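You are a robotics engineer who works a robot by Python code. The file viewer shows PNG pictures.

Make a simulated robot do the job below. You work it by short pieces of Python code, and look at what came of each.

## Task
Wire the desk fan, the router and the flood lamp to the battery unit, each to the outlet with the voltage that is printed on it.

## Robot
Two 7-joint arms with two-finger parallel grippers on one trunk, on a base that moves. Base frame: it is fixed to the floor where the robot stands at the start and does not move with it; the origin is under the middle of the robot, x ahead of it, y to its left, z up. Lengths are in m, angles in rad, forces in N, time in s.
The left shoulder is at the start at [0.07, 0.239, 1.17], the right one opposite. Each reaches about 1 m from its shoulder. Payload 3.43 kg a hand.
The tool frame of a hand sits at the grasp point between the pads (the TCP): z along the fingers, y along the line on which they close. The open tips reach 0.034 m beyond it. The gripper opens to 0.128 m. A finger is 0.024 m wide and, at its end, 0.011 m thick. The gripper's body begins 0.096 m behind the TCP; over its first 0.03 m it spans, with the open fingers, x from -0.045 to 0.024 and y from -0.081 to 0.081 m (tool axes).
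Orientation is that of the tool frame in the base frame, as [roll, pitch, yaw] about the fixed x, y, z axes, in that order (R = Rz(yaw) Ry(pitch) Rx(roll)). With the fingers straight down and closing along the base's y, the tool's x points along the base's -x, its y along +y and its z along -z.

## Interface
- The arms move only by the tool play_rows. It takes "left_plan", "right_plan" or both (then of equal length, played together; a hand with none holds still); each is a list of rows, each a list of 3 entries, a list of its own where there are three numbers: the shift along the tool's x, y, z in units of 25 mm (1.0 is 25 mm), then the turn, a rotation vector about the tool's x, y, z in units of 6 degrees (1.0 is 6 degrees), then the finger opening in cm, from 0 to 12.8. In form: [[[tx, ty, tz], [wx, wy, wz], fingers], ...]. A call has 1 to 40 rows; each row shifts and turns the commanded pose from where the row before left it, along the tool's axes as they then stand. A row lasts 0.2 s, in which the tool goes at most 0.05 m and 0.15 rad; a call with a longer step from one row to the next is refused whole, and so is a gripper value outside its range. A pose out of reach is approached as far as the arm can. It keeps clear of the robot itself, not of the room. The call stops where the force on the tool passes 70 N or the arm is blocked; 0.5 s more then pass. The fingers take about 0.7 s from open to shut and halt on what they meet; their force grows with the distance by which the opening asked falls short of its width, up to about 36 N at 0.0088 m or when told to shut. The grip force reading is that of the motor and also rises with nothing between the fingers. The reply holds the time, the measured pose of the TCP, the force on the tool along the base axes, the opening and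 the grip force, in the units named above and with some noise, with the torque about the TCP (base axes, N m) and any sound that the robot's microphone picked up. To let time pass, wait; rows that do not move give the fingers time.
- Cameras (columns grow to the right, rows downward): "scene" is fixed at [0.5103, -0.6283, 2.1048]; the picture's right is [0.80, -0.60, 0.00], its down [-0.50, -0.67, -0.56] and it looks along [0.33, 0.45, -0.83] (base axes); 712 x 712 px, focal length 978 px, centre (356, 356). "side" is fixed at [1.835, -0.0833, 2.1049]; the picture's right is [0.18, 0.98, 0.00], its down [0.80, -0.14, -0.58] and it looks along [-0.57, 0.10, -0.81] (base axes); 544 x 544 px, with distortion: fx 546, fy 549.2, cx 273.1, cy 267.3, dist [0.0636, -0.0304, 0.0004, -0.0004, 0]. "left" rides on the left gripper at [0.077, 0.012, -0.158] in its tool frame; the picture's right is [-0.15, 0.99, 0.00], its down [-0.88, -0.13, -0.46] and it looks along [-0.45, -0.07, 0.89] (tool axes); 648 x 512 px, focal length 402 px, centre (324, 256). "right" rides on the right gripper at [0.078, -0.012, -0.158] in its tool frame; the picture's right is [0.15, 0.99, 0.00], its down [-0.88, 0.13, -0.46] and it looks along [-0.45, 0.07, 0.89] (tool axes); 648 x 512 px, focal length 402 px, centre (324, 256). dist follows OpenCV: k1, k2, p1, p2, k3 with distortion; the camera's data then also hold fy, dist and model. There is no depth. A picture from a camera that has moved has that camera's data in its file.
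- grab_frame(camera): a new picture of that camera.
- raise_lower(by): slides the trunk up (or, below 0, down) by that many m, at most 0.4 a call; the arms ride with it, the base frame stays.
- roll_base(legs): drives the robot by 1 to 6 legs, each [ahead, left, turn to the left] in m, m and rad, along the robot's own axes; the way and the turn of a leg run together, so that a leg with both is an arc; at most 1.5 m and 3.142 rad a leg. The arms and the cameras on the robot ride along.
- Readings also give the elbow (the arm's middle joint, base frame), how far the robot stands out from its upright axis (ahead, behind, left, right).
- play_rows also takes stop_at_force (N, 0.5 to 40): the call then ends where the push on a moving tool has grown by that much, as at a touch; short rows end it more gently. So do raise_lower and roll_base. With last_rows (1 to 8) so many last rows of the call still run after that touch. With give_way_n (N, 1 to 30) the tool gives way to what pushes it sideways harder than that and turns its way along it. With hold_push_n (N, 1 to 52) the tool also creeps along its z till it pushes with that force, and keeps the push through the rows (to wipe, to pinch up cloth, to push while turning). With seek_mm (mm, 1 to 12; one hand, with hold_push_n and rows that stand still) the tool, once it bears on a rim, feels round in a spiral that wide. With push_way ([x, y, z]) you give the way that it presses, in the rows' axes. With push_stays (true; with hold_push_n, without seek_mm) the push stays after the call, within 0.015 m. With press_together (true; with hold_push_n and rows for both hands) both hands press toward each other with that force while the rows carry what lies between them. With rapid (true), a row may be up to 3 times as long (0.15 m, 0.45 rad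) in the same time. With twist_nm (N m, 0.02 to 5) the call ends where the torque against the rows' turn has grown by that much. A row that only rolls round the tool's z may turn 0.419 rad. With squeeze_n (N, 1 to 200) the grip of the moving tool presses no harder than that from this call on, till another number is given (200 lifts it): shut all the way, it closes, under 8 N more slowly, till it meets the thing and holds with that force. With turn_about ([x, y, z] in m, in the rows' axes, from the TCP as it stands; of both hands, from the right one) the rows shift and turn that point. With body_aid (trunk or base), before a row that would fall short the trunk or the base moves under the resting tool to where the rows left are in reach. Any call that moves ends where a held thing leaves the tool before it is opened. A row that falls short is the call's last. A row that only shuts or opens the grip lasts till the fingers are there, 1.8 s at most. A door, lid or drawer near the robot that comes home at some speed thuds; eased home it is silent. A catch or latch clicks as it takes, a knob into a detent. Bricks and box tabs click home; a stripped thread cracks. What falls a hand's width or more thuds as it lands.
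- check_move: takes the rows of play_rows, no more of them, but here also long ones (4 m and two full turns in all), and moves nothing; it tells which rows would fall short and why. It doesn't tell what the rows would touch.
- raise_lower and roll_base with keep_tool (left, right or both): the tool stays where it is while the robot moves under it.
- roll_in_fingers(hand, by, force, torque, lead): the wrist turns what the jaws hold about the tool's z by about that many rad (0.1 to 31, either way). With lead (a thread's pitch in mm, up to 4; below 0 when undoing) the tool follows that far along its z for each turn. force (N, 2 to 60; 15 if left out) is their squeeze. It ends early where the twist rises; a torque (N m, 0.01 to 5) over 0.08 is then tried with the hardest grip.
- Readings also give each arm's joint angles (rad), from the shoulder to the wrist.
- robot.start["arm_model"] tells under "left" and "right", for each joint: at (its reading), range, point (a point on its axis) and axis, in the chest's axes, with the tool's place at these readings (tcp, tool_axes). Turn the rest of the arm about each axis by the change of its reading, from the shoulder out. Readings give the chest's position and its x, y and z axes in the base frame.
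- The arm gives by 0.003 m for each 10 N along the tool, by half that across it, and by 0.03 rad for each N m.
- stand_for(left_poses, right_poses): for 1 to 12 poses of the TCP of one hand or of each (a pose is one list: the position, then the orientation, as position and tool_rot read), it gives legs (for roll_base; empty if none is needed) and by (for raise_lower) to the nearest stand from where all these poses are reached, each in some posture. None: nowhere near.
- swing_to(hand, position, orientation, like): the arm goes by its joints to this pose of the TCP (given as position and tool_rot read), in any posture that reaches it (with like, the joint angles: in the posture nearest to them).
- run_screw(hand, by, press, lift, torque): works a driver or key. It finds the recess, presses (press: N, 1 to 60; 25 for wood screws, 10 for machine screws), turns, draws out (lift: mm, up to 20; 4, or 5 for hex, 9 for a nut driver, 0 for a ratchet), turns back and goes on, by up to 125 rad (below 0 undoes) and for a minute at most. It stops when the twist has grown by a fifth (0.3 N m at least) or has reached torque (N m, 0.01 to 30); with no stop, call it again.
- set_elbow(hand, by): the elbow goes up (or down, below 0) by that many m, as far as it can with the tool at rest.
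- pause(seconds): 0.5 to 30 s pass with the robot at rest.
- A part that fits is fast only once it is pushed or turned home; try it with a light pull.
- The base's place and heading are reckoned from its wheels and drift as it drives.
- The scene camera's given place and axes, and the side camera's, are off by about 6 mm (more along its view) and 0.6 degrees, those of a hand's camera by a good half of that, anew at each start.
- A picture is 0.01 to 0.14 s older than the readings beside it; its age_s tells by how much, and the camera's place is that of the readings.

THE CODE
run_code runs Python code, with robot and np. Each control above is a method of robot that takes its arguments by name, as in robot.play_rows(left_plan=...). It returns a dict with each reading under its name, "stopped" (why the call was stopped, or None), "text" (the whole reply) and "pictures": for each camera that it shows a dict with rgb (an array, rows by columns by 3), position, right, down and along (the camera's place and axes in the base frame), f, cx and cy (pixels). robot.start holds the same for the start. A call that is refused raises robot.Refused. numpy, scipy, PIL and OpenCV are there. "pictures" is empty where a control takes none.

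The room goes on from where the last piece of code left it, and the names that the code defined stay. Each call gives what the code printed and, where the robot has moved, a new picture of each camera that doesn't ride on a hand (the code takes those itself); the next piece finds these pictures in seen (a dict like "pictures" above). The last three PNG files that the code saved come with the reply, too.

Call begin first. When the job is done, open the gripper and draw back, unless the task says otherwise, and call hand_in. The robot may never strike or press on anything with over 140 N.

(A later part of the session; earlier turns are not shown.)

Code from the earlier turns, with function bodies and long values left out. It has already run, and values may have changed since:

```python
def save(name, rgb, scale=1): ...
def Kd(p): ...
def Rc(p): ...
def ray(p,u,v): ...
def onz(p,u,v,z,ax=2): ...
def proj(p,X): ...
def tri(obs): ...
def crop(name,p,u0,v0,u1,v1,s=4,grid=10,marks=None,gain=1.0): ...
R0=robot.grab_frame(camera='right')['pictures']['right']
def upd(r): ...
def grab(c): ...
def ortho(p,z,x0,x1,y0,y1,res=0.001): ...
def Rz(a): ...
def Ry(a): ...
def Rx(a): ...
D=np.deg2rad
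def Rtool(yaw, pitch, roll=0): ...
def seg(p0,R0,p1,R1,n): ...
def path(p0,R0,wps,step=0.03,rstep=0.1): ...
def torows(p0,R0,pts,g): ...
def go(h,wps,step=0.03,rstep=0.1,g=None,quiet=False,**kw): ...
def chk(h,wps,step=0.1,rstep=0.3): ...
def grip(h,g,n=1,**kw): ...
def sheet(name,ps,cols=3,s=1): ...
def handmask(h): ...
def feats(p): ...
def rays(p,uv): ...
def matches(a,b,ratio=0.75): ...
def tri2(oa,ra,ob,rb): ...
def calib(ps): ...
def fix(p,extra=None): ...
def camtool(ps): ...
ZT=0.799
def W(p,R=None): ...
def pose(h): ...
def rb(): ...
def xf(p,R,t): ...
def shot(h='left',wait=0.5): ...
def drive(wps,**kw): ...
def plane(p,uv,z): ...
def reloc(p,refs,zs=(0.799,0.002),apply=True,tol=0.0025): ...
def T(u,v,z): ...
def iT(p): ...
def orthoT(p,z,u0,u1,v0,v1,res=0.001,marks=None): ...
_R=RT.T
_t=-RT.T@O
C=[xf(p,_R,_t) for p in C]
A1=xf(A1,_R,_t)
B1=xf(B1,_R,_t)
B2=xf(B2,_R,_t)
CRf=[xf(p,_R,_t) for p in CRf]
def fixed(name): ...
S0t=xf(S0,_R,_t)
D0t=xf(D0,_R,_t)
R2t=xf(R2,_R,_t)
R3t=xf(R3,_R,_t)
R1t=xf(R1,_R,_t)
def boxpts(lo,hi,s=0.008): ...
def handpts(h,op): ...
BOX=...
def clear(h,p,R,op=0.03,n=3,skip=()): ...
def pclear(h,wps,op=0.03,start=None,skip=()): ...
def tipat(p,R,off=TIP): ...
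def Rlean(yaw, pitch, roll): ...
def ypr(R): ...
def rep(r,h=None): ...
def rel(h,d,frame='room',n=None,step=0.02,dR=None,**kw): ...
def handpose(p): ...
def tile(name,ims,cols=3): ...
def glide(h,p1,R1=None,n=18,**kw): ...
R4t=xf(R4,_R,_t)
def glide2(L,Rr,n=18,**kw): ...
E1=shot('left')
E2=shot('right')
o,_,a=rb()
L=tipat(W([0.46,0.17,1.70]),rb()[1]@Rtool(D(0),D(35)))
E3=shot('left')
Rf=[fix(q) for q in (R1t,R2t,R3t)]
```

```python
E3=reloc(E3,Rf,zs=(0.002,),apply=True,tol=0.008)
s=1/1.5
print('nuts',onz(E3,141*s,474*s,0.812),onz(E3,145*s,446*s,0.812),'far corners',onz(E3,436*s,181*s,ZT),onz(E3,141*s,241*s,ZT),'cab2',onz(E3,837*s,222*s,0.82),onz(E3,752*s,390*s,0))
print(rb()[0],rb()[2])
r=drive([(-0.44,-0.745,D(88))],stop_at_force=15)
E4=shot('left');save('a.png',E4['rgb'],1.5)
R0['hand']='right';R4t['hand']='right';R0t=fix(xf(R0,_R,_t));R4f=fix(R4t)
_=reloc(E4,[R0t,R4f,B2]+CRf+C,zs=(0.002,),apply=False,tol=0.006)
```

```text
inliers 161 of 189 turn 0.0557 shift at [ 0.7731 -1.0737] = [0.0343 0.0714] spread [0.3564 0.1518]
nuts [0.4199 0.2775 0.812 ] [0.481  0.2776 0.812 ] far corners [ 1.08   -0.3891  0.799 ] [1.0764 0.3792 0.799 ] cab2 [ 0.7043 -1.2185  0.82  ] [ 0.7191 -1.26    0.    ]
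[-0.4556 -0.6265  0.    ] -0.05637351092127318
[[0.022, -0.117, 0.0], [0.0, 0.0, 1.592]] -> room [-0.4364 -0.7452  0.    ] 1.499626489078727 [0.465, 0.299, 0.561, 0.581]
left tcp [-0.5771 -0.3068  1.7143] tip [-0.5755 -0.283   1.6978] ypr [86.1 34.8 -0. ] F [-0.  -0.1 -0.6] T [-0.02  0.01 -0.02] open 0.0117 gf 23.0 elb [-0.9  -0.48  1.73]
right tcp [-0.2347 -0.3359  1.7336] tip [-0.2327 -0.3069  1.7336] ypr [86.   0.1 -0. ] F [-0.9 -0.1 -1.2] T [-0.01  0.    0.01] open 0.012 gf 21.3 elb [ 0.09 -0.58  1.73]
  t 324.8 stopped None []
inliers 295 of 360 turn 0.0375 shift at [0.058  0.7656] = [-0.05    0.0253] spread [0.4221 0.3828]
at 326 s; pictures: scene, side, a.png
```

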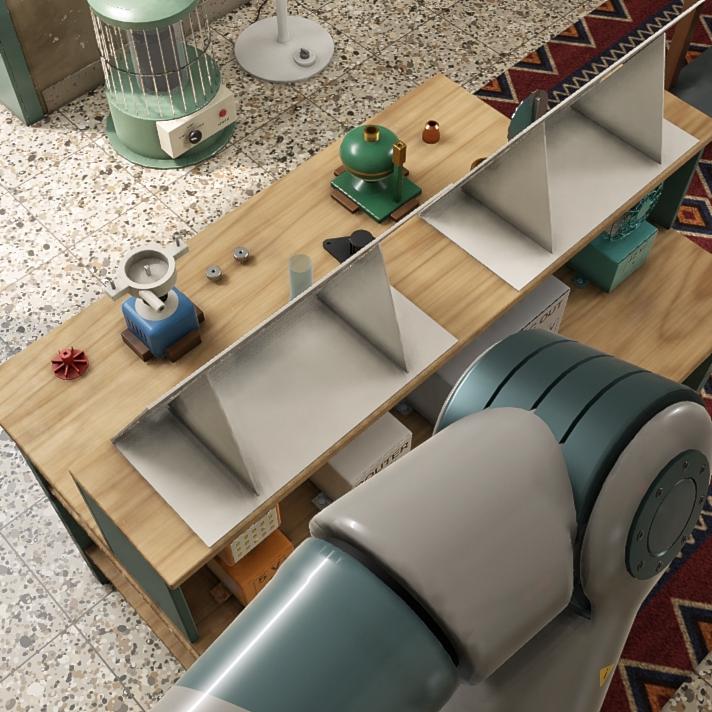

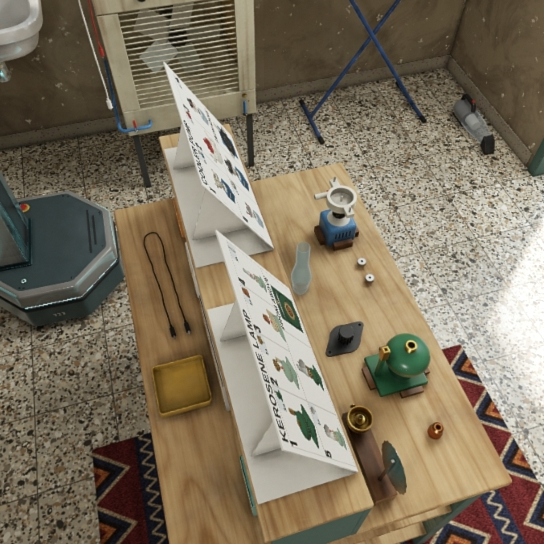

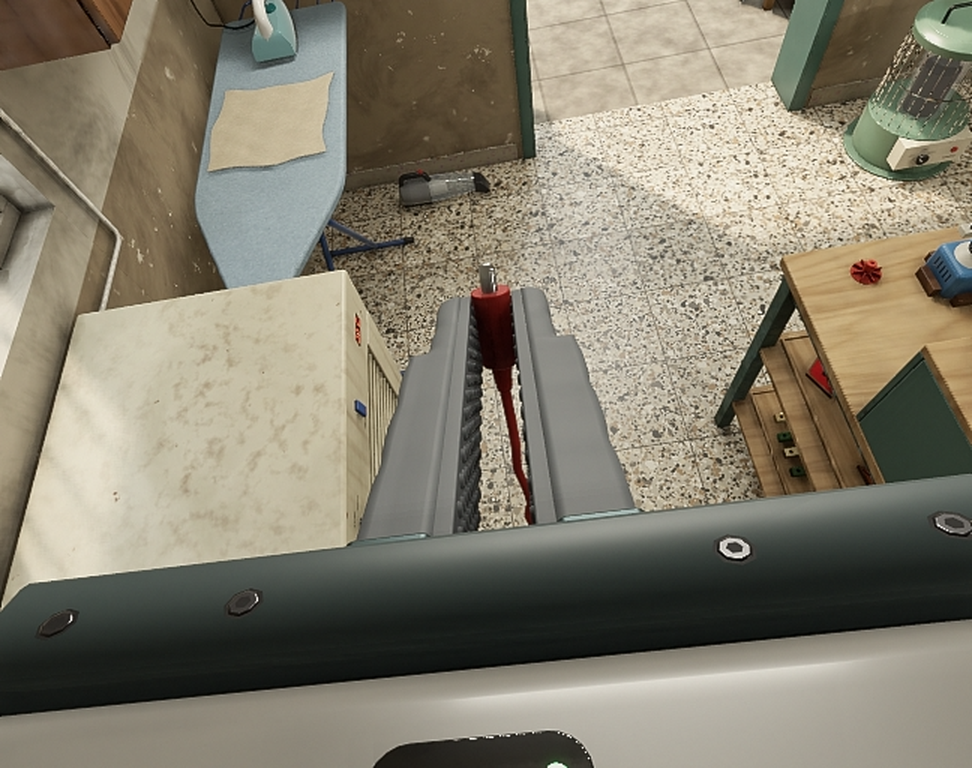

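```python
E4=reloc(E4,[R0t,R4f,B2]+CRf+C,zs=(0.002,),apply=True,tol=0.006)
print('table corner',onz(E4,781*s,259*s,ZT),'impeller',onz(E4,867*s,269*s,0.83),rb()[0],rb()[2])
o,_,a=rb()
r=drive([(o[0],-0.765,D(90)),(-0.12,-0.765,None)],stop_at_force=15)
L=tipat(W([0.44,0.17,1.70]),rb()[1]@Rtool(D(0),D(50)))
r=glide2(L,None,18)
E5=shot('left');save('a.png',E5['rgb'],1.5)
_=reloc(E5,[R0t,R4f,B2,E4]+CRf+C,zs=(0.002,),apply=False,tol=0.006)
```

```text
inliers 295 of 360 turn 0.0375 shift at [0.058  0.7656] = [-0.05    0.0253] spread [0.4221 0.3828]
table corner [-0.0025  0.374   0.799 ] impeller [0.1293 0.2942 0.83  ] [-0.4295 -0.7374  0.    ] 1.5371200165016727
[[-0.028, -0.001, 0.0], [0.0, 0.0, 0.034], [0.0, -0.309, 0.0]] -> room [-0.1208 -0.7664  0.    ] 1.5711200165016725 [0.465, 0.299, 0.56, 0.582]
left tcp [-0.2914 -0.3377  1.7151] tip [-0.2916 -0.3139  1.6986] ypr [90.2 34.8 -0.1] F [ 0.4 -0.2 -0.1] T [0.   0.03 0.02] open 0.0117 gf 23.0 elb [-0.61 -0.53  1.73]
right tcp [ 0.0533 -0.3457  1.7333] tip [ 0.0534 -0.3167  1.7333] ypr [89.8  0.1 -0.1] F [-0.5 -0.1 -1.2] T [ 0.01 -0.03  0.01] open 0.012 gf 21.8 elb [ 0.39 -0.56  1.73]
  t 334.4 stopped None []
left tcp [-0.2916 -0.3464  1.7236] tip [-0.2916 -0.3277  1.7014] ypr [90.  49.8 -0. ] F [-0.2  0.2 -0.6] T [ 0.    0.02 -0.03] open 0.0117 gf 23.2 elb [-0.58 -0.52  1.74]
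right tcp [ 0.0536 -0.3451  1.732 ] tip [ 0.0537 -0.3161  1.732 ] ypr [89.8 -0.   0. ] F [-0.2  0.7 -0.9] T [ 0.02 -0.01 -0.03] open 0.012 gf 21.8 elb [ 0.39 -0.56  1.73]
  t 338.8 stopped None []
[2.628, 0.63, -1.384, 1.813, -1.182, 1.874, 1.271] [2.719, 0.754, -1.478, 2.419, 1.218, -1.667, -1.506] [0.458, 0.299, 0.541, 0.581]
inliers 1121 of 1270 turn 0.0085 shift at [-0.1711  0.7686] = [-0.0087  0.001 ] spread [0.5287 0.4242]
at 340 s; pictures: scene, side, a.png
```

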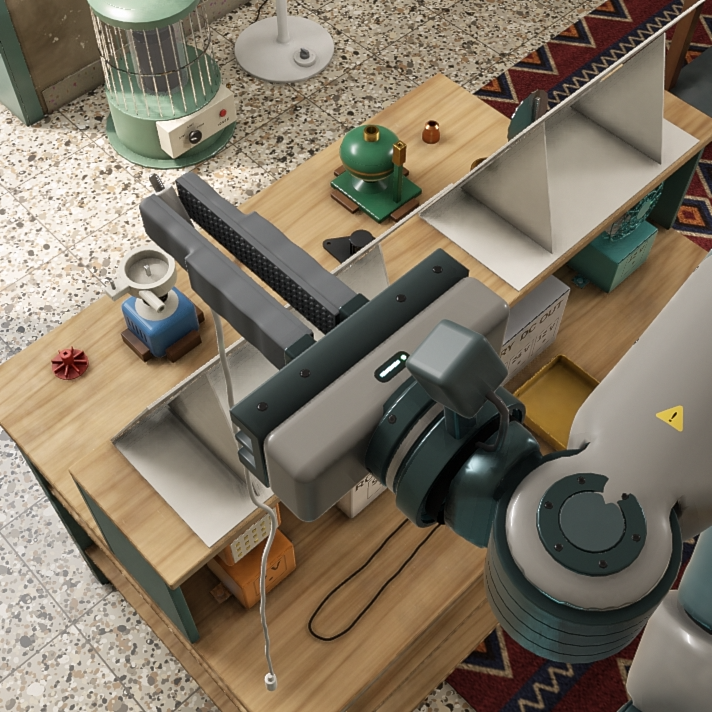

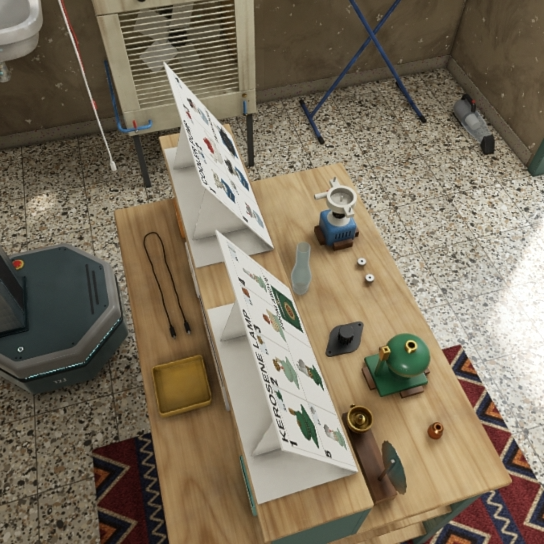

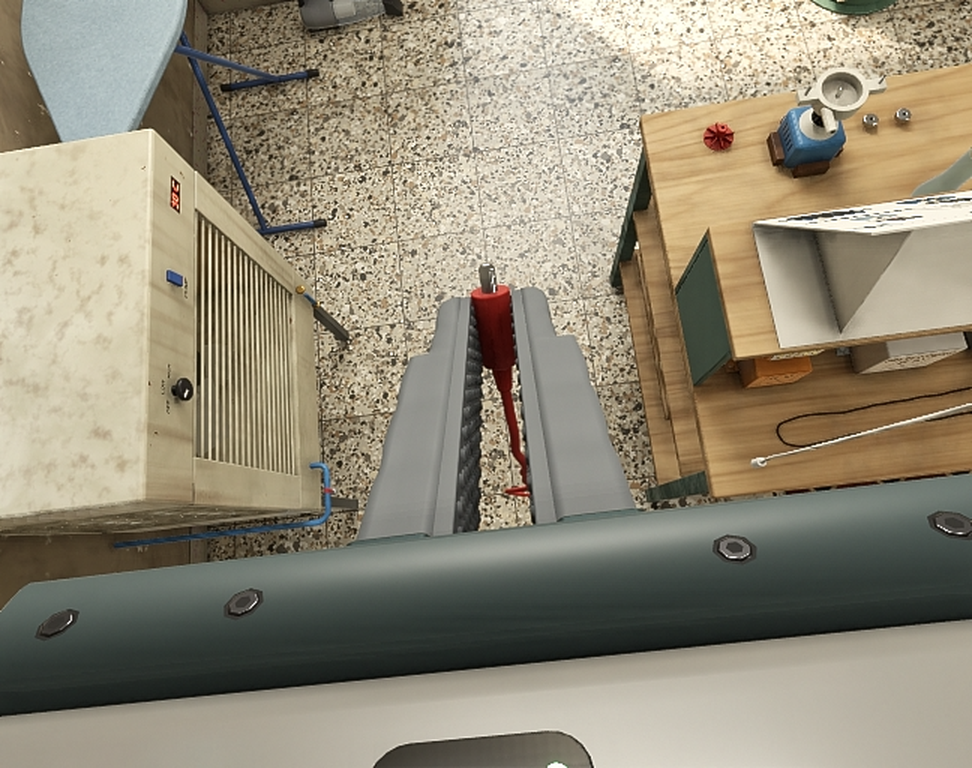

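```python
E5=reloc(E5,[R0t,R4f,B2,E4]+CRf+C,zs=(0.002,),apply=True,tol=0.006)
print('near corner',onz(E5,713*s,496*s,ZT),'nuts',onz(E5,871*s,119*s,0.812),onz(E5,903*s,114*s,0.812),rb()[0],rb()[2])
r=drive([(0.25,-0.77,None)],stop_at_force=15)
E6=shot('left');E6=reloc(E6,[E5,E4,B2,A1]+CRf+C,zs=(0.002,ZT),apply=True,tol=0.006);print(rb()[0],rb()[2])
if not r['stopped']:
    r=drive([(0.62,-0.79,None)],stop_at_force=15)
E7=shot('left');save('a.png',E7['rgb'],2)
E7=reloc(E7,[E6,E5,B1,A1]+C,zs=(0.002,ZT),apply=True,tol=0.006);print(rb()[0],rb()[2])
```

```text
inliers 1121 of 1270 turn 0.0085 shift at [-0.1711  0.7686] = [-0.0087  0.001 ] spread [0.5287 0.4242]
near corner [ 0.0067 -0.3796  0.799 ] nuts [0.4257 0.2879 0.812 ] [0.4847 0.2883 0.812 ] [-0.1166 -0.765   0.    ] 1.5796120780250995
[[-0.008, -0.367, 0.0]] -> room [ 0.2523 -0.7737  0.    ] 1.5726120780250996 [0.454, 0.3, 0.543, 0.579]
left tcp [ 0.0788 -0.3558  1.7243] tip [ 0.0787 -0.3371  1.7021] ypr [90.2 50.  -0. ] F [ 0.7  0.3 -0.5] T [0.04 0.02 0.  ] open 0.0117 gf 23.3 elb [-0.2  -0.53  1.74]
right tcp [ 0.4228 -0.354   1.7364] tip [ 0.4229 -0.325   1.7364] ypr [90. -0. -0.] F [ 0.2 -1.  -1.5] T [ 0.03 -0.02 -0.01] open 0.012 gf 20.9 elb [ 0.77 -0.57  1.72]
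  t 351.9 stopped None []
inliers 1471 of 1743 turn -0.0025 shift at [-0.1457  0.8441] = [-0.0015  0.0008] spread [0.6075 0.4289]
[ 0.2465 -0.7739  0.    ] 1.57006436858745
[[-0.016, -0.374, 0.0]] -> room [ 0.6158 -0.794   0.    ] 1.55806436858745 [0.453, 0.303, 0.538, 0.581]
left tcp [ 0.4488 -0.3721  1.7251] tip [ 0.449  -0.3534  1.703 ] ypr [89.3 49.8 -0.1] F [-0.3  0.8 -1.3] T [-0.   -0.03  0.02] open 0.0117 gf 23.0 elb [ 0.15 -0.53  1.73]
right tcp [ 0.7936 -0.3778  1.735 ] tip [ 0.794  -0.3488  1.735 ] ypr [89.1  0.  -0. ] F [-0.6  0.1 -0.3] T [-0.03 -0.03  0.02] open 0.012 gf 21.1 elb [ 1.13 -0.58  1.72]
  t 362.7 stopped None []
inliers 1247 of 1431 turn 0.0028 shift at [-0.0234  1.0055] = [-0.0079 -0.0047] spread [0.7646 0.3474]
[ 0.613  -0.7969  0.    ] 1.560870453295245
at 364 s; pictures: scene, side, a.png
```

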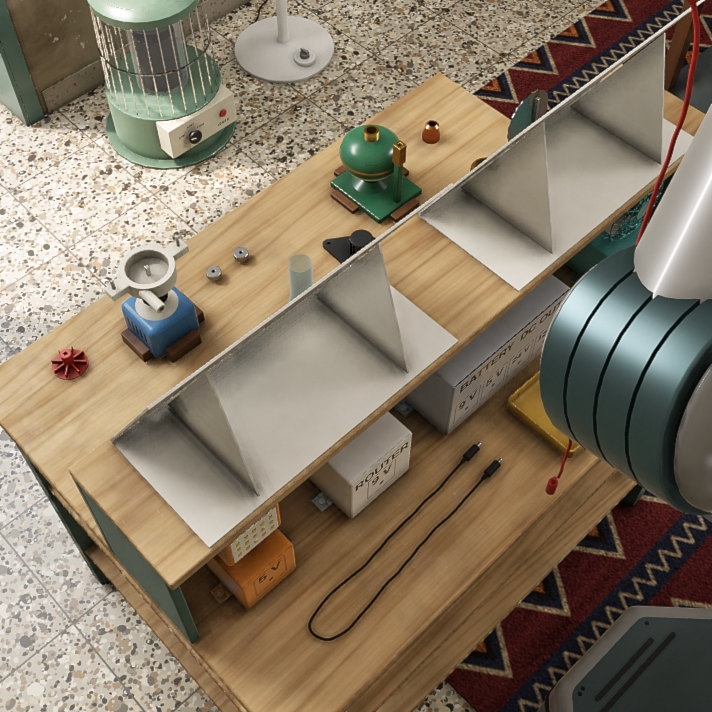

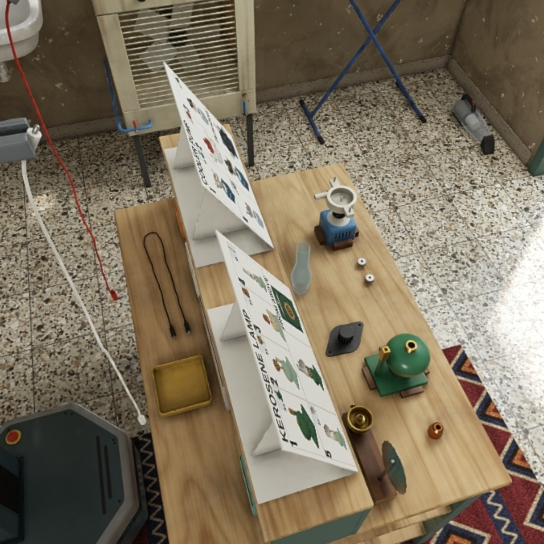

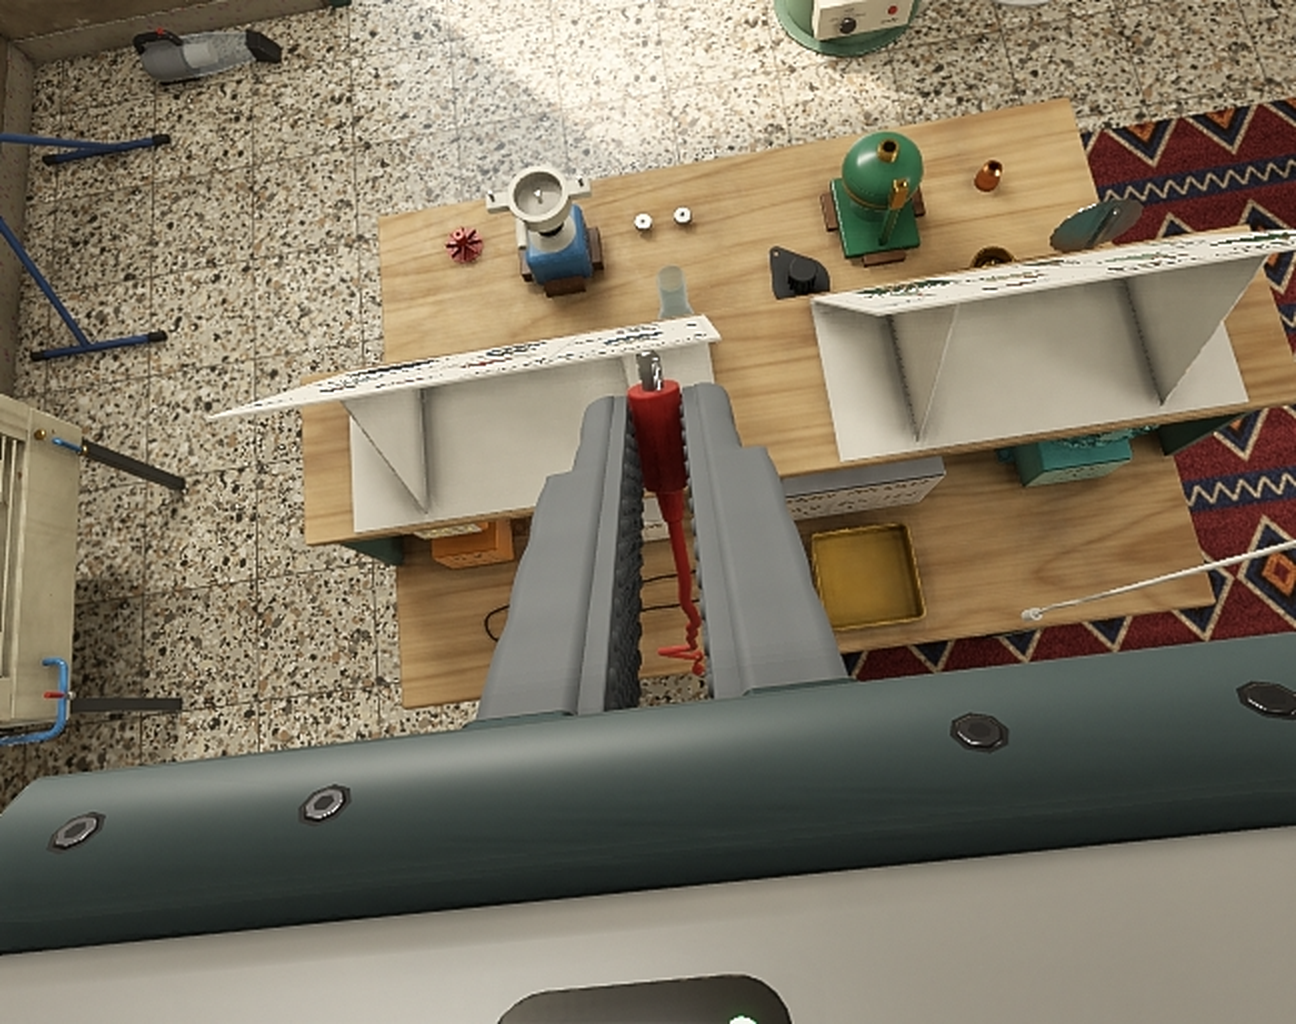

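```python
BOX['card_top']=([0.06,-0.17,1.27],[1.05,-0.1,1.33])
lay=[tipat([0.80,-0.30,1.63],Rtool(D(90),D(45))),
 tipat([0.81,-0.30,1.565],Rtool(D(90),D(48))),
 tipat([0.88,-0.30,1.50],Rtool(D(95),D(52))),
 tipat([0.98,-0.31,1.40],Rtool(D(100),D(55))),
 tipat([1.04,-0.29,1.29],Rtool(D(110),D(55))),
 tipat([1.02,-0.25,1.18],Rtool(D(125),D(52))),
 tipat([0.93,-0.26,1.07],Rtool(D(135),D(50))),
 tipat([0.83,-0.27,0.95],Rtool(D(135),D(50))),
 tipat([0.76,-0.27,0.86],Rtool(D(130),D(52)))]
pclear('right',lay,0.012);c=chk('right',lay)
L=tipat([0.42,-0.36,1.68],Rtool(D(55),D(48)))
r=glide2(L,lay[0],18)
upd(robot.pause(seconds=3))
E8=shot('left');save('a.png',E8['rgb'],2)
```

```text
0 [ 0.8    -0.3205  1.6505] min (0.313, 'finger', 'card5') end [(0.313, 'finger', 'card5'), (0.318, 'finger', 'card_top')]
1 [ 0.81   -0.3194  1.5866] min (0.254, 'finger', 'card5') end [(0.254, 'finger', 'card5'), (0.261, 'finger', 'card_top')]
2 [ 0.8816 -0.3178  1.5229] min (0.198, 'finger', 'card5') end [(0.198, 'finger', 'card5'), (0.208, 'finger', 'card_top')]
3 [ 0.9829 -0.3264  1.4238] min (0.129, 'finger', 'card5') end [(0.129, 'finger', 'card5'), (0.144, 'finger', 'card_top')]
4 [ 1.0457 -0.3056  1.3138] min (0.085, 'finger', 'card5') end [(0.085, 'finger', 'card5'), (0.086, 'finger', 'card4')]
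5 [ 1.0302 -0.2646  1.2029] min (0.04, 'finger', 'card2') end [(0.04, 'finger', 'card2'), (0.04, 'finger', 'card3')]
6 [ 0.9432 -0.2732  1.0922] min (0.041, 'finger', 'card2') end [(0.046, 'finger', 'shelf'), (0.049, 'finger', 'card0')]
7 [ 0.8432 -0.2832  0.9722] min (0.041, 'finger', 'shelf') end [(0.058, 'body', 'shelf'), (0.06, 'finger', 'fan')]
8 [ 0.7715 -0.2837  0.8829] min (0.043, 'finger', 'tray') end [(0.043, 'finger', 'tray'), (0.056, 'finger', 'battery')]
17 rows: right hand would fall short: row 11, 12 (row 11: joint 7 at its end (1 is at the shoulder); short by 0.039 m and 0.087 rad; another posture of the arm reaches the last pose; with body_aid the robot looks for a place from which the rows are in reach)
left tcp [ 0.4081 -0.371   1.6993] tip [ 0.4191 -0.355   1.6778] ypr [55.  47.9 -0.3] F [ 0.3 -0.2 -0.1] T [-0.04 -0.06  0.  ] open 0.0117 gf 23.3 elb [ 0.07 -0.52  1.65]
right tcp [ 0.8017 -0.3158  1.6482] tip [ 0.8019 -0.2953  1.6277] ypr [89.8 45.   0.1] F [ 0.4 -0.4 -0.2] T [0.03 0.01 0.01] open 0.012 gf 21.5 elb [ 1.11 -0.53  1.7 ]
  t 373.0 stopped None []
[2.368, 0.859, -1.192, 1.852, -1.122, 1.679, 0.654] [2.503, 0.719, -1.536, 1.988, 1.742, -1.644, -1.871] [0.515, 0.303, 0.627, 0.566]
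at 377 s; pictures: scene, side, a.png
```

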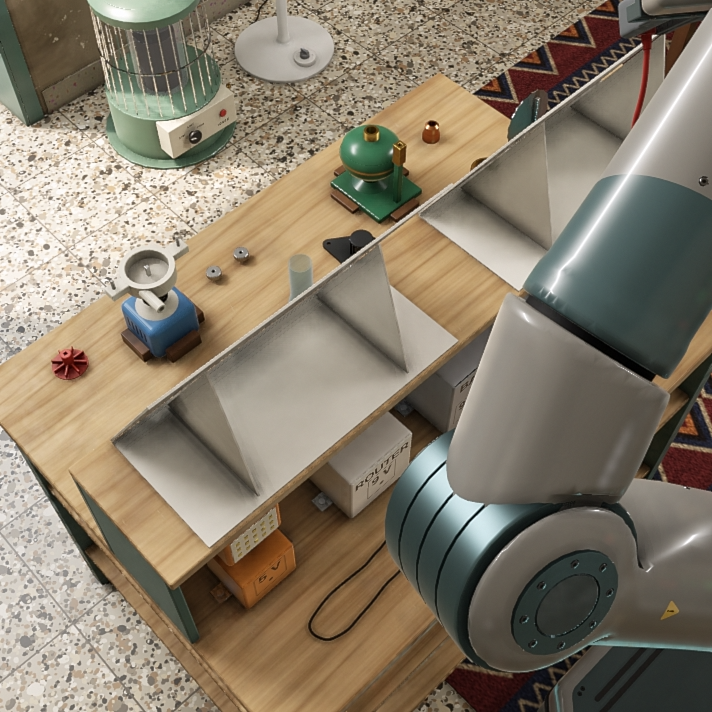

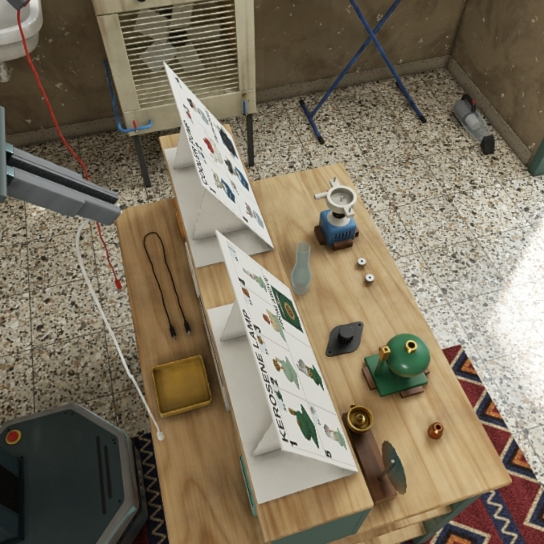

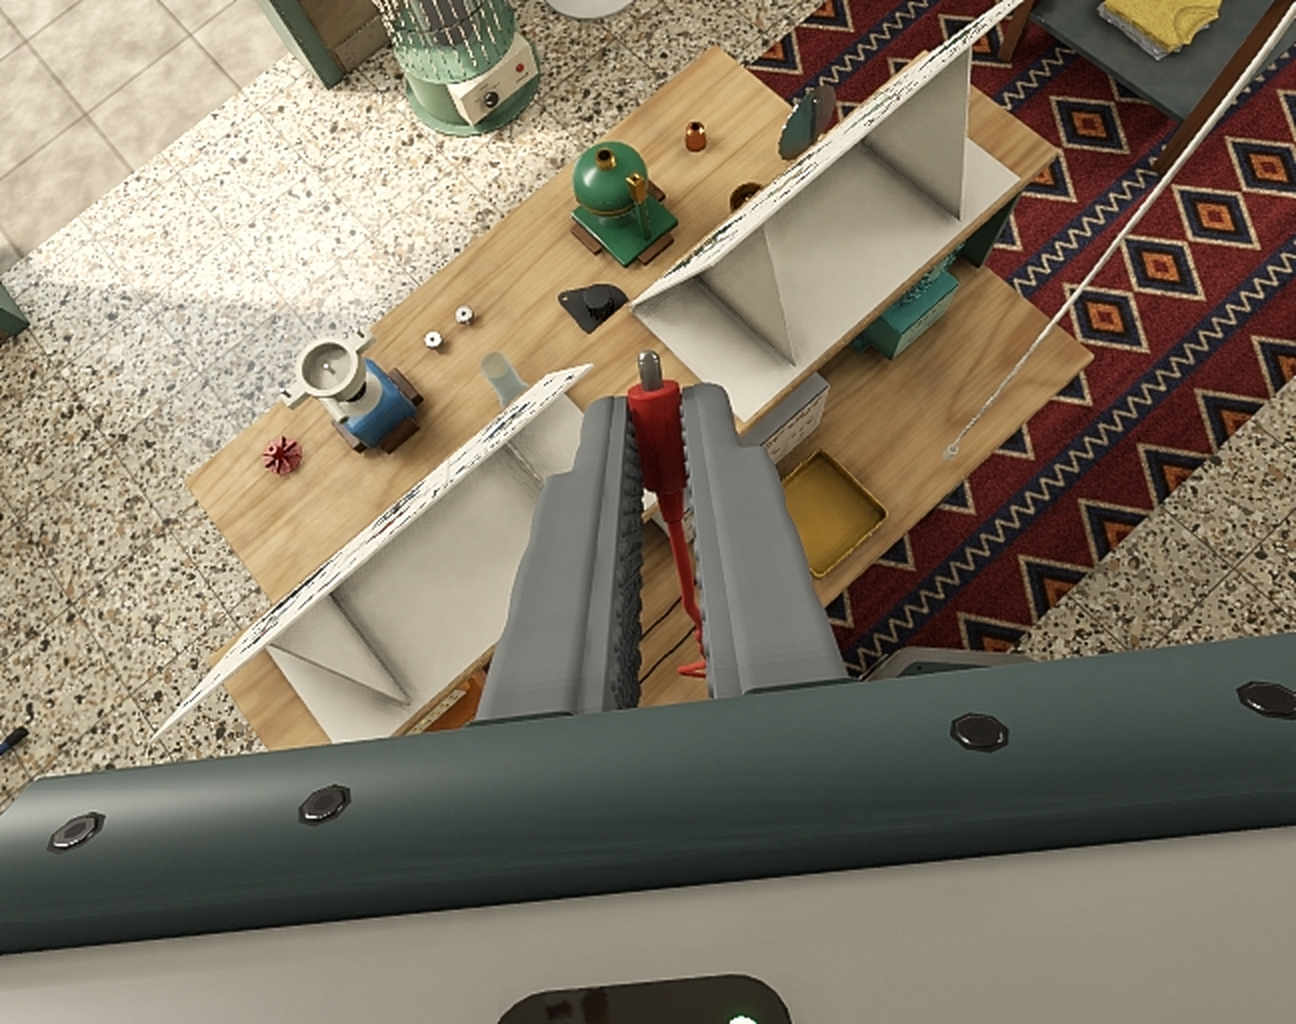

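```python
Dn=fixed('side')
print(tri([(E8,950/2,453/2),(Dn,161,436)]))
def mk(hs,ps,pts): return [tipat(p,Rtool(D(a),D(b))) for p,a,b in zip(pts,hs,ps)]
pts=[[0.79,-0.245,1.63],[0.80,-0.245,1.565],[0.87,-0.25,1.50],[0.97,-0.26,1.40],[1.02,-0.25,1.29],[1.00,-0.245,1.18],[0.92,-0.25,1.07],[0.83,-0.26,0.95],[0.76,-0.27,0.86]]
for hs,ps in [([90,90,90,90,90,90,100,120,130],[45,48,52,55,55,52,50,50,52]),([90,90,90,90,95,105,120,135,130],[45,48,52,58,60,58,55,52,52]),([90,90,85,80,80,85,100,125,130],[45,48,52,55,55,52,50,50,52])]:
    lay=mk(hs,ps,pts);c=chk('right',lay,step=0.05)
```

```text
(array([ 0.7967, -0.3568,  0.907 ]), array([0.0027, 0.0027]))
24 rows: every row is in reach
24 rows: every row is in reach
24 rows: every row is in reach
at 377 s; pictures: scene, side
```

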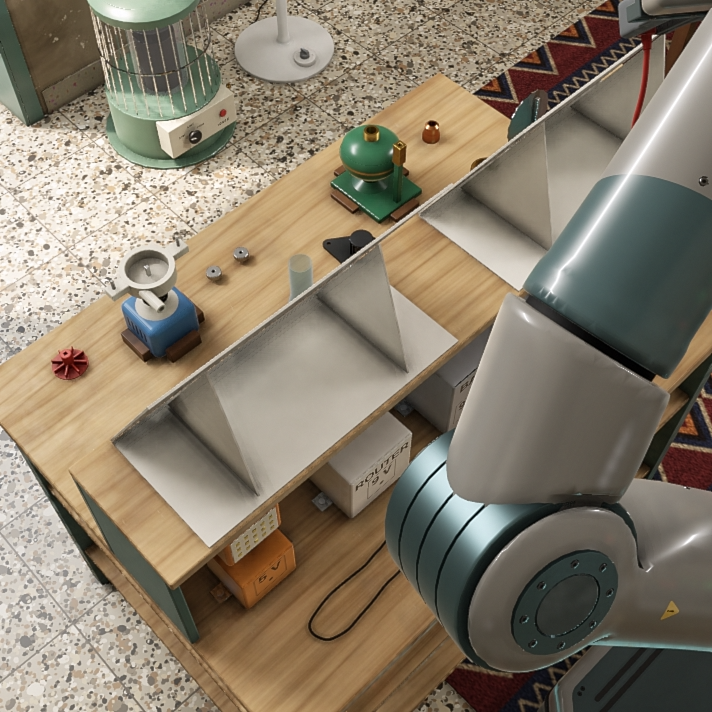

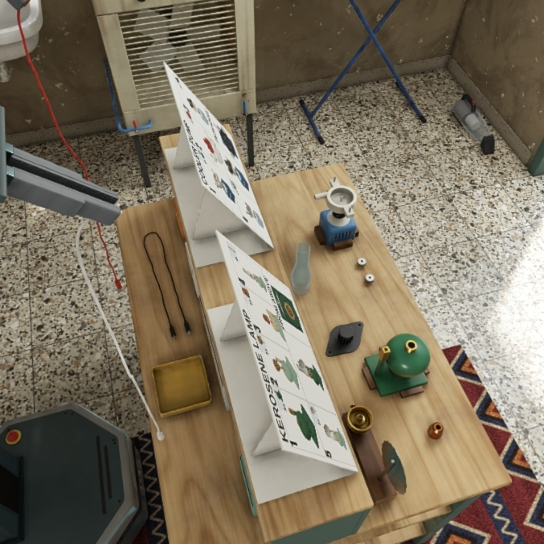

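```python
def look(name='a.png',box=(0.45,1.12,-0.42,-0.12),res=0.0006):
    p=shot('left');d=xf(grab('side'),_R,_t)
    a=ortho(p,ZT+0.004,*box,res);b=ortho(d,ZT+0.004,*box,res)
    tile(name,[a,b],1);return p
p,R=tipat([0.79,-0.225,1.56],Rtool(D(95),D(40)));glide('right',p,R,18)
upd(robot.pause(seconds=2))
go('right',[tipat([0.79,-0.225,1.53],Rtool(D(95),D(40)))],step=0.005)
E9=look('a.png')
go('right',[tipat([0.84,-0.225,1.49],Rtool(D(97),D(42))),tipat([0.90,-0.225,1.44],Rtool(D(100),D(45)))],step=0.008)
E9=look('b.png')
```

```text
right tcp [ 0.7916 -0.2464  1.581 ] tip [ 0.7898 -0.2244  1.5622] ypr [94.9 40.4  0.1] F [-0.3 -1.  -0.2] T [ 0.04 -0.01  0.  ] open 0.012 gf 21.6 elb [ 1.12 -0.49  1.65]
  t 381.1 stopped None []
right tcp [ 0.7928 -0.2469  1.5481] tip [ 0.7908 -0.2247  1.5295] ypr [95.1 39.9 -0.2] F [ 0.1 -0.7  0.1] T [-0.01  0.01  0.  ] open 0.012 gf 21.0 elb [ 1.13 -0.49  1.64]
  t 385.4 stopped None []
right tcp [ 0.9042 -0.2468  1.4608] tip [ 0.9008 -0.2265  1.4404] ypr [100.   44.8   0.3] F [-0.3 -0.5 -0.9] T [-0.02 -0.01 -0.03] open 0.012 gf 21.2 elb [ 1.22 -0.55  1.55]
  t 391.4 stopped None []
at 392 s; pictures: scene, side, a.png, b.png
```

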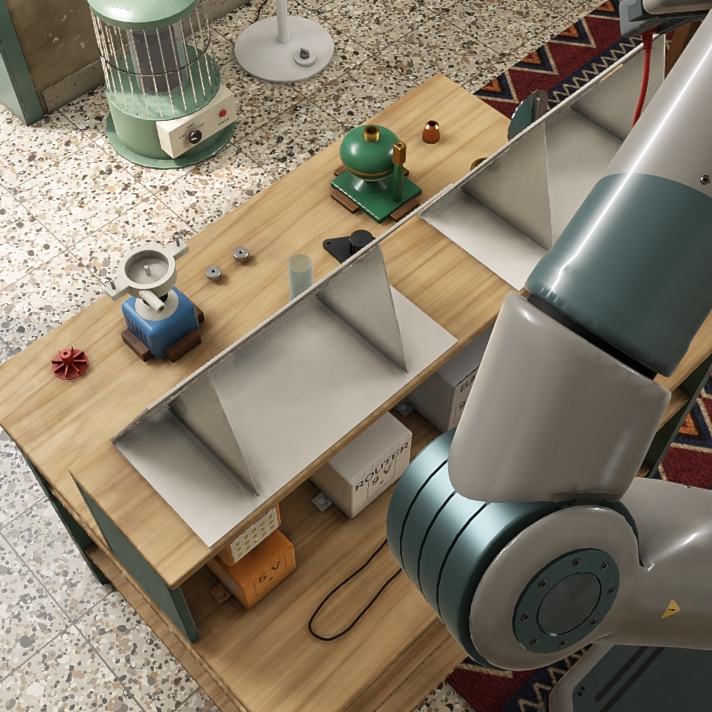

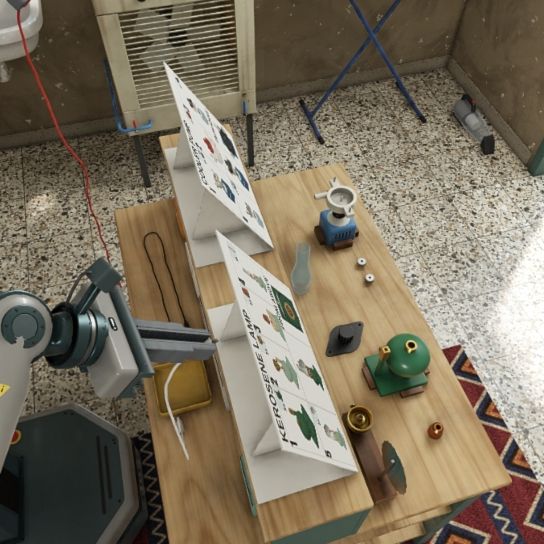

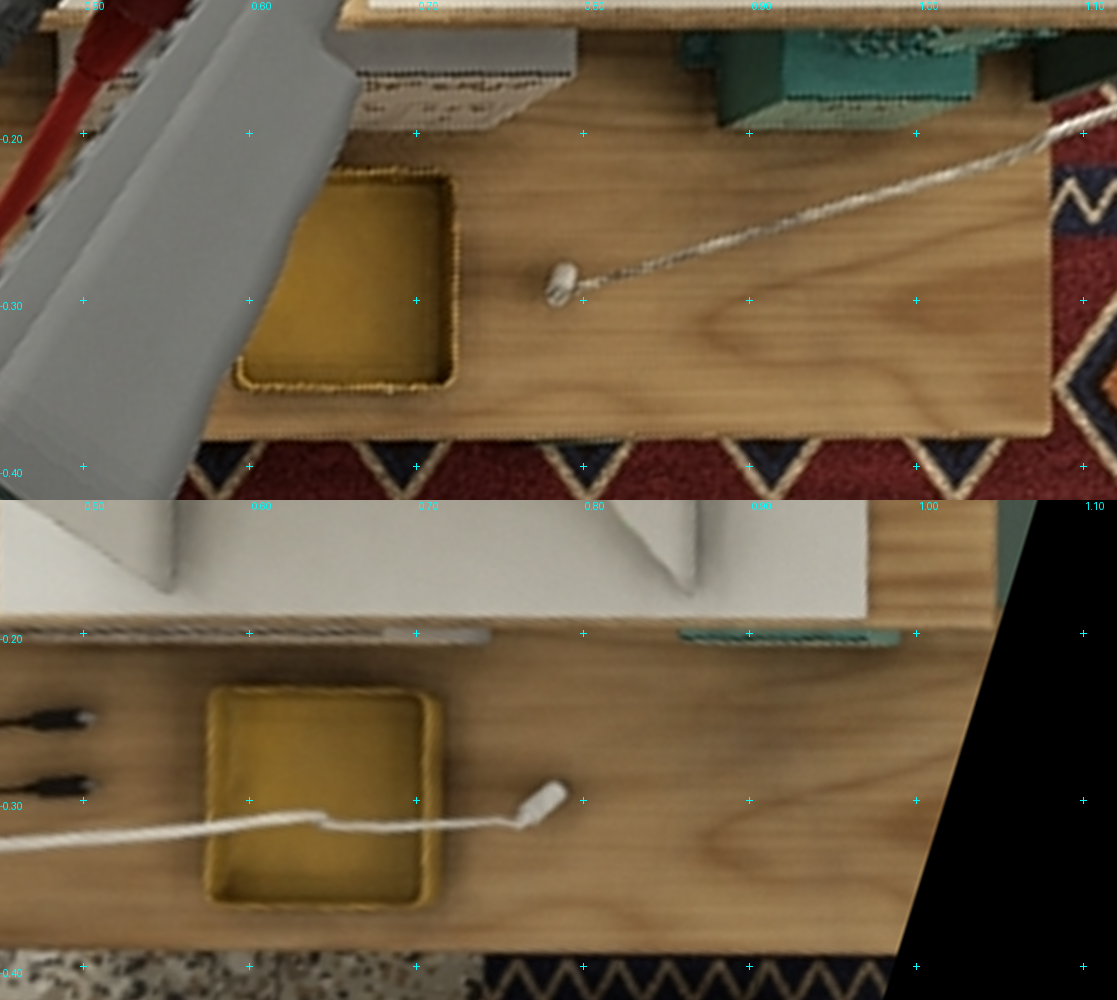

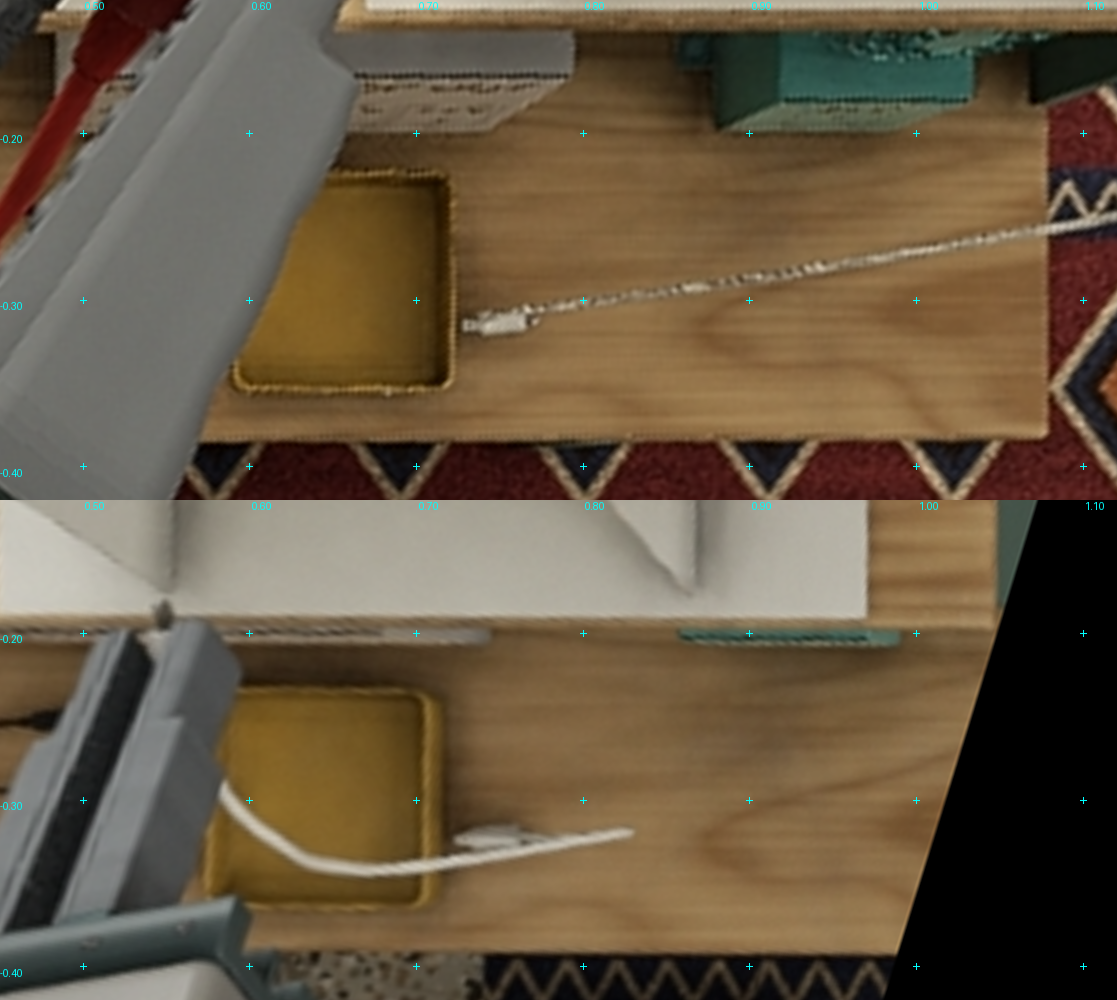

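```python
w=[tipat([0.99,-0.228,1.36],Rtool(D(100),D(52))),tipat([1.03,-0.232,1.27],Rtool(D(100),D(56))),tipat([1.02,-0.235,1.19],Rtool(D(108),D(56)))]
pclear('right',w,0.012);c=chk('right',w,step=0.03)
if 'every' in c['text']:
    r=go('right',w,step=0.01,rstep=0.08);print(r['right_joint angles'])
E9=look('a.png')
```

```text
0 [ 0.9931 -0.2456  1.3829] min (0.043, 'finger', 'card5') end [(0.043, 'finger', 'card5'), (0.054, 'finger', 'card_top')]
1 [ 1.0328 -0.248   1.294 ] min (0.024, 'finger', 'card5') end [(0.029, 'finger', 'card4'), (0.03, 'finger', 'card5')]
2 [ 1.025  -0.2504  1.214 ] min (0.028, 'finger', 'card3') end [(0.028, 'finger', 'card3'), (0.028, 'finger', 'card2')]
11 rows: every row is in reach
right tcp [ 1.0229 -0.2496  1.2151] tip [ 1.0177 -0.2341  1.1911] ypr [108.3  55.7  -0.1] F [-0.7 -0.4 -0.7] T [ 0.01  0.02 -0.01] open 0.012 gf 22.0 elb [ 1.27 -0.62  1.44]
  t 398.6 stopped None []
[1.836, 1.372, -1.934, 2.14, 1.278, -0.932, -2.606]
at 399 s; pictures: scene, side, a.png
```

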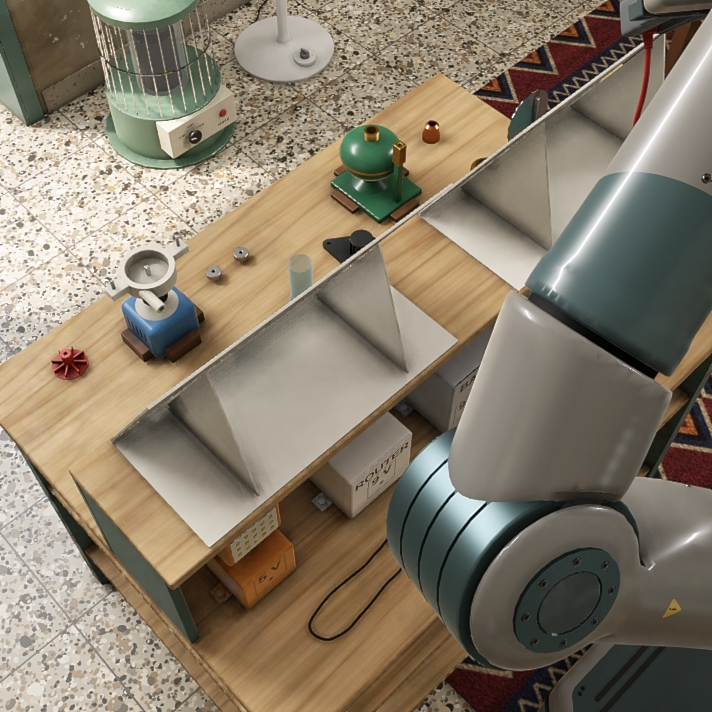

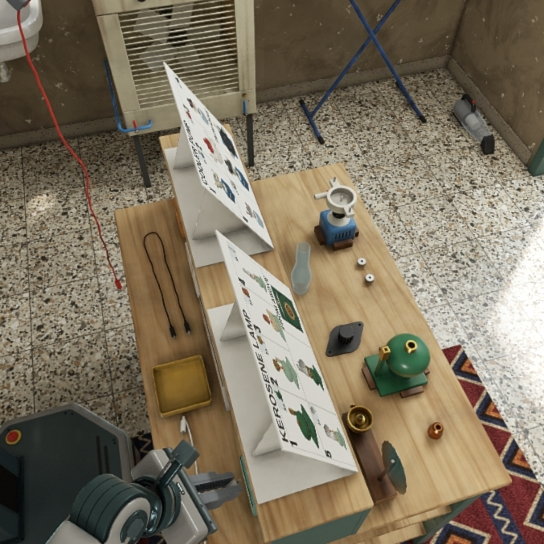

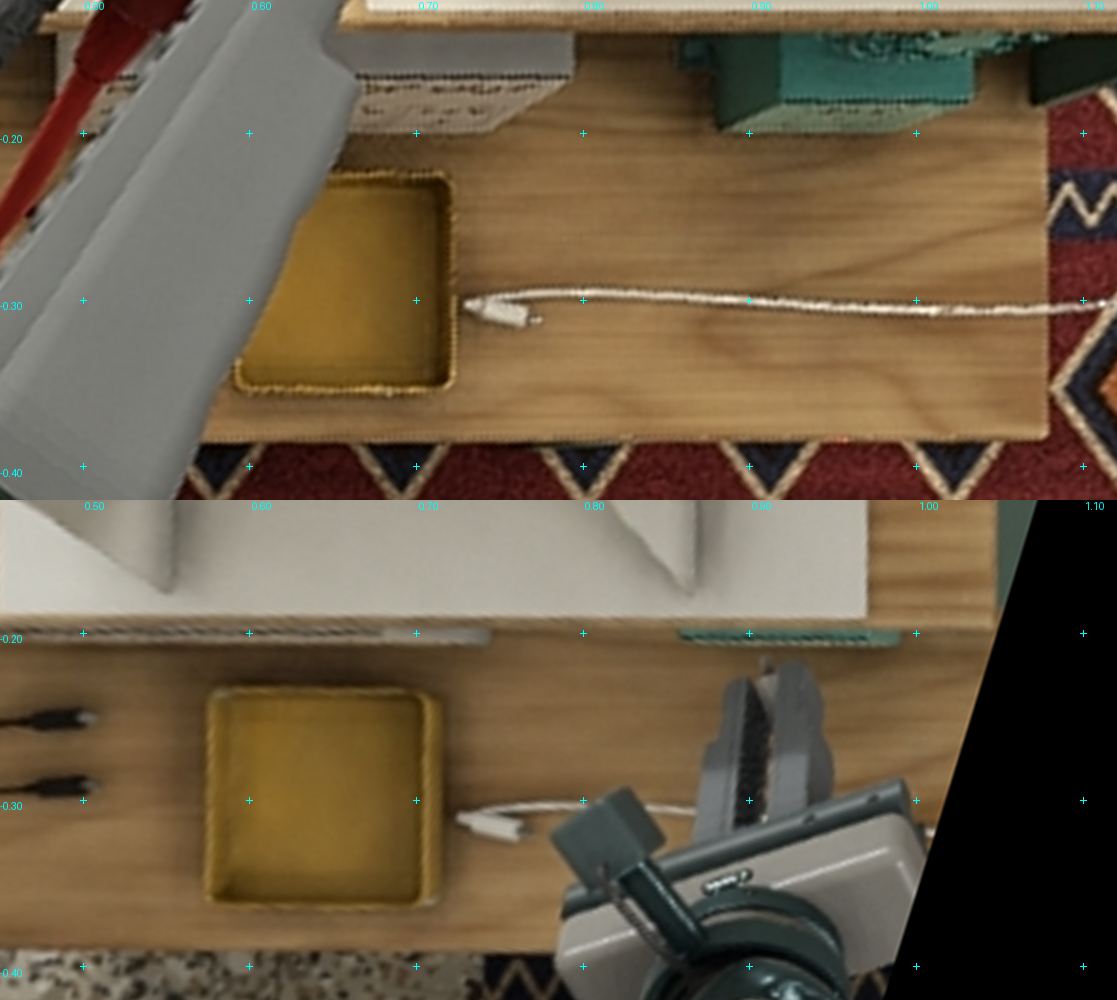

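```python
w=[tipat([1.10,-0.24,1.20],Rtool(D(85),D(56))),tipat([1.20,-0.24,1.20],Rtool(D(70),D(56)))]
pclear('right',w,0.012);c=chk('right',w,step=0.03)
if 'every' in c['text']:
    r=go('right',w,step=0.008,rstep=0.08);print(r['right_joint angles'])
E9=look('a.png',(0.55,1.22,-0.42,-0.12))
```

```text
0 [ 1.0986 -0.2562  1.224 ] min (0.034, 'finger', 'card3') end [(0.065, 'finger', 'card3'), (0.067, 'finger', 'card2')]
1 [ 1.1945 -0.2552  1.224 ] min (0.083, 'finger', 'card3') end [(0.103, 'body', 'card5'), (0.106, 'body', 'card_top')]
7 rows: every row is in reach
right tcp [ 1.1942 -0.2537  1.2242] tip [ 1.1998 -0.2385  1.2002] ypr [70.2 56.   0.2] F [-0.1  0.2 -0.3] T [ 0.01 -0.   -0.01] open 0.012 gf 21.3 elb [ 1.28 -0.67  1.43]
  t 404.2 stopped None []
[1.796, 1.489, -1.84, 1.991, 1.107, -1.157, -2.203]
at 405 s; pictures: scene, side, a.png
```

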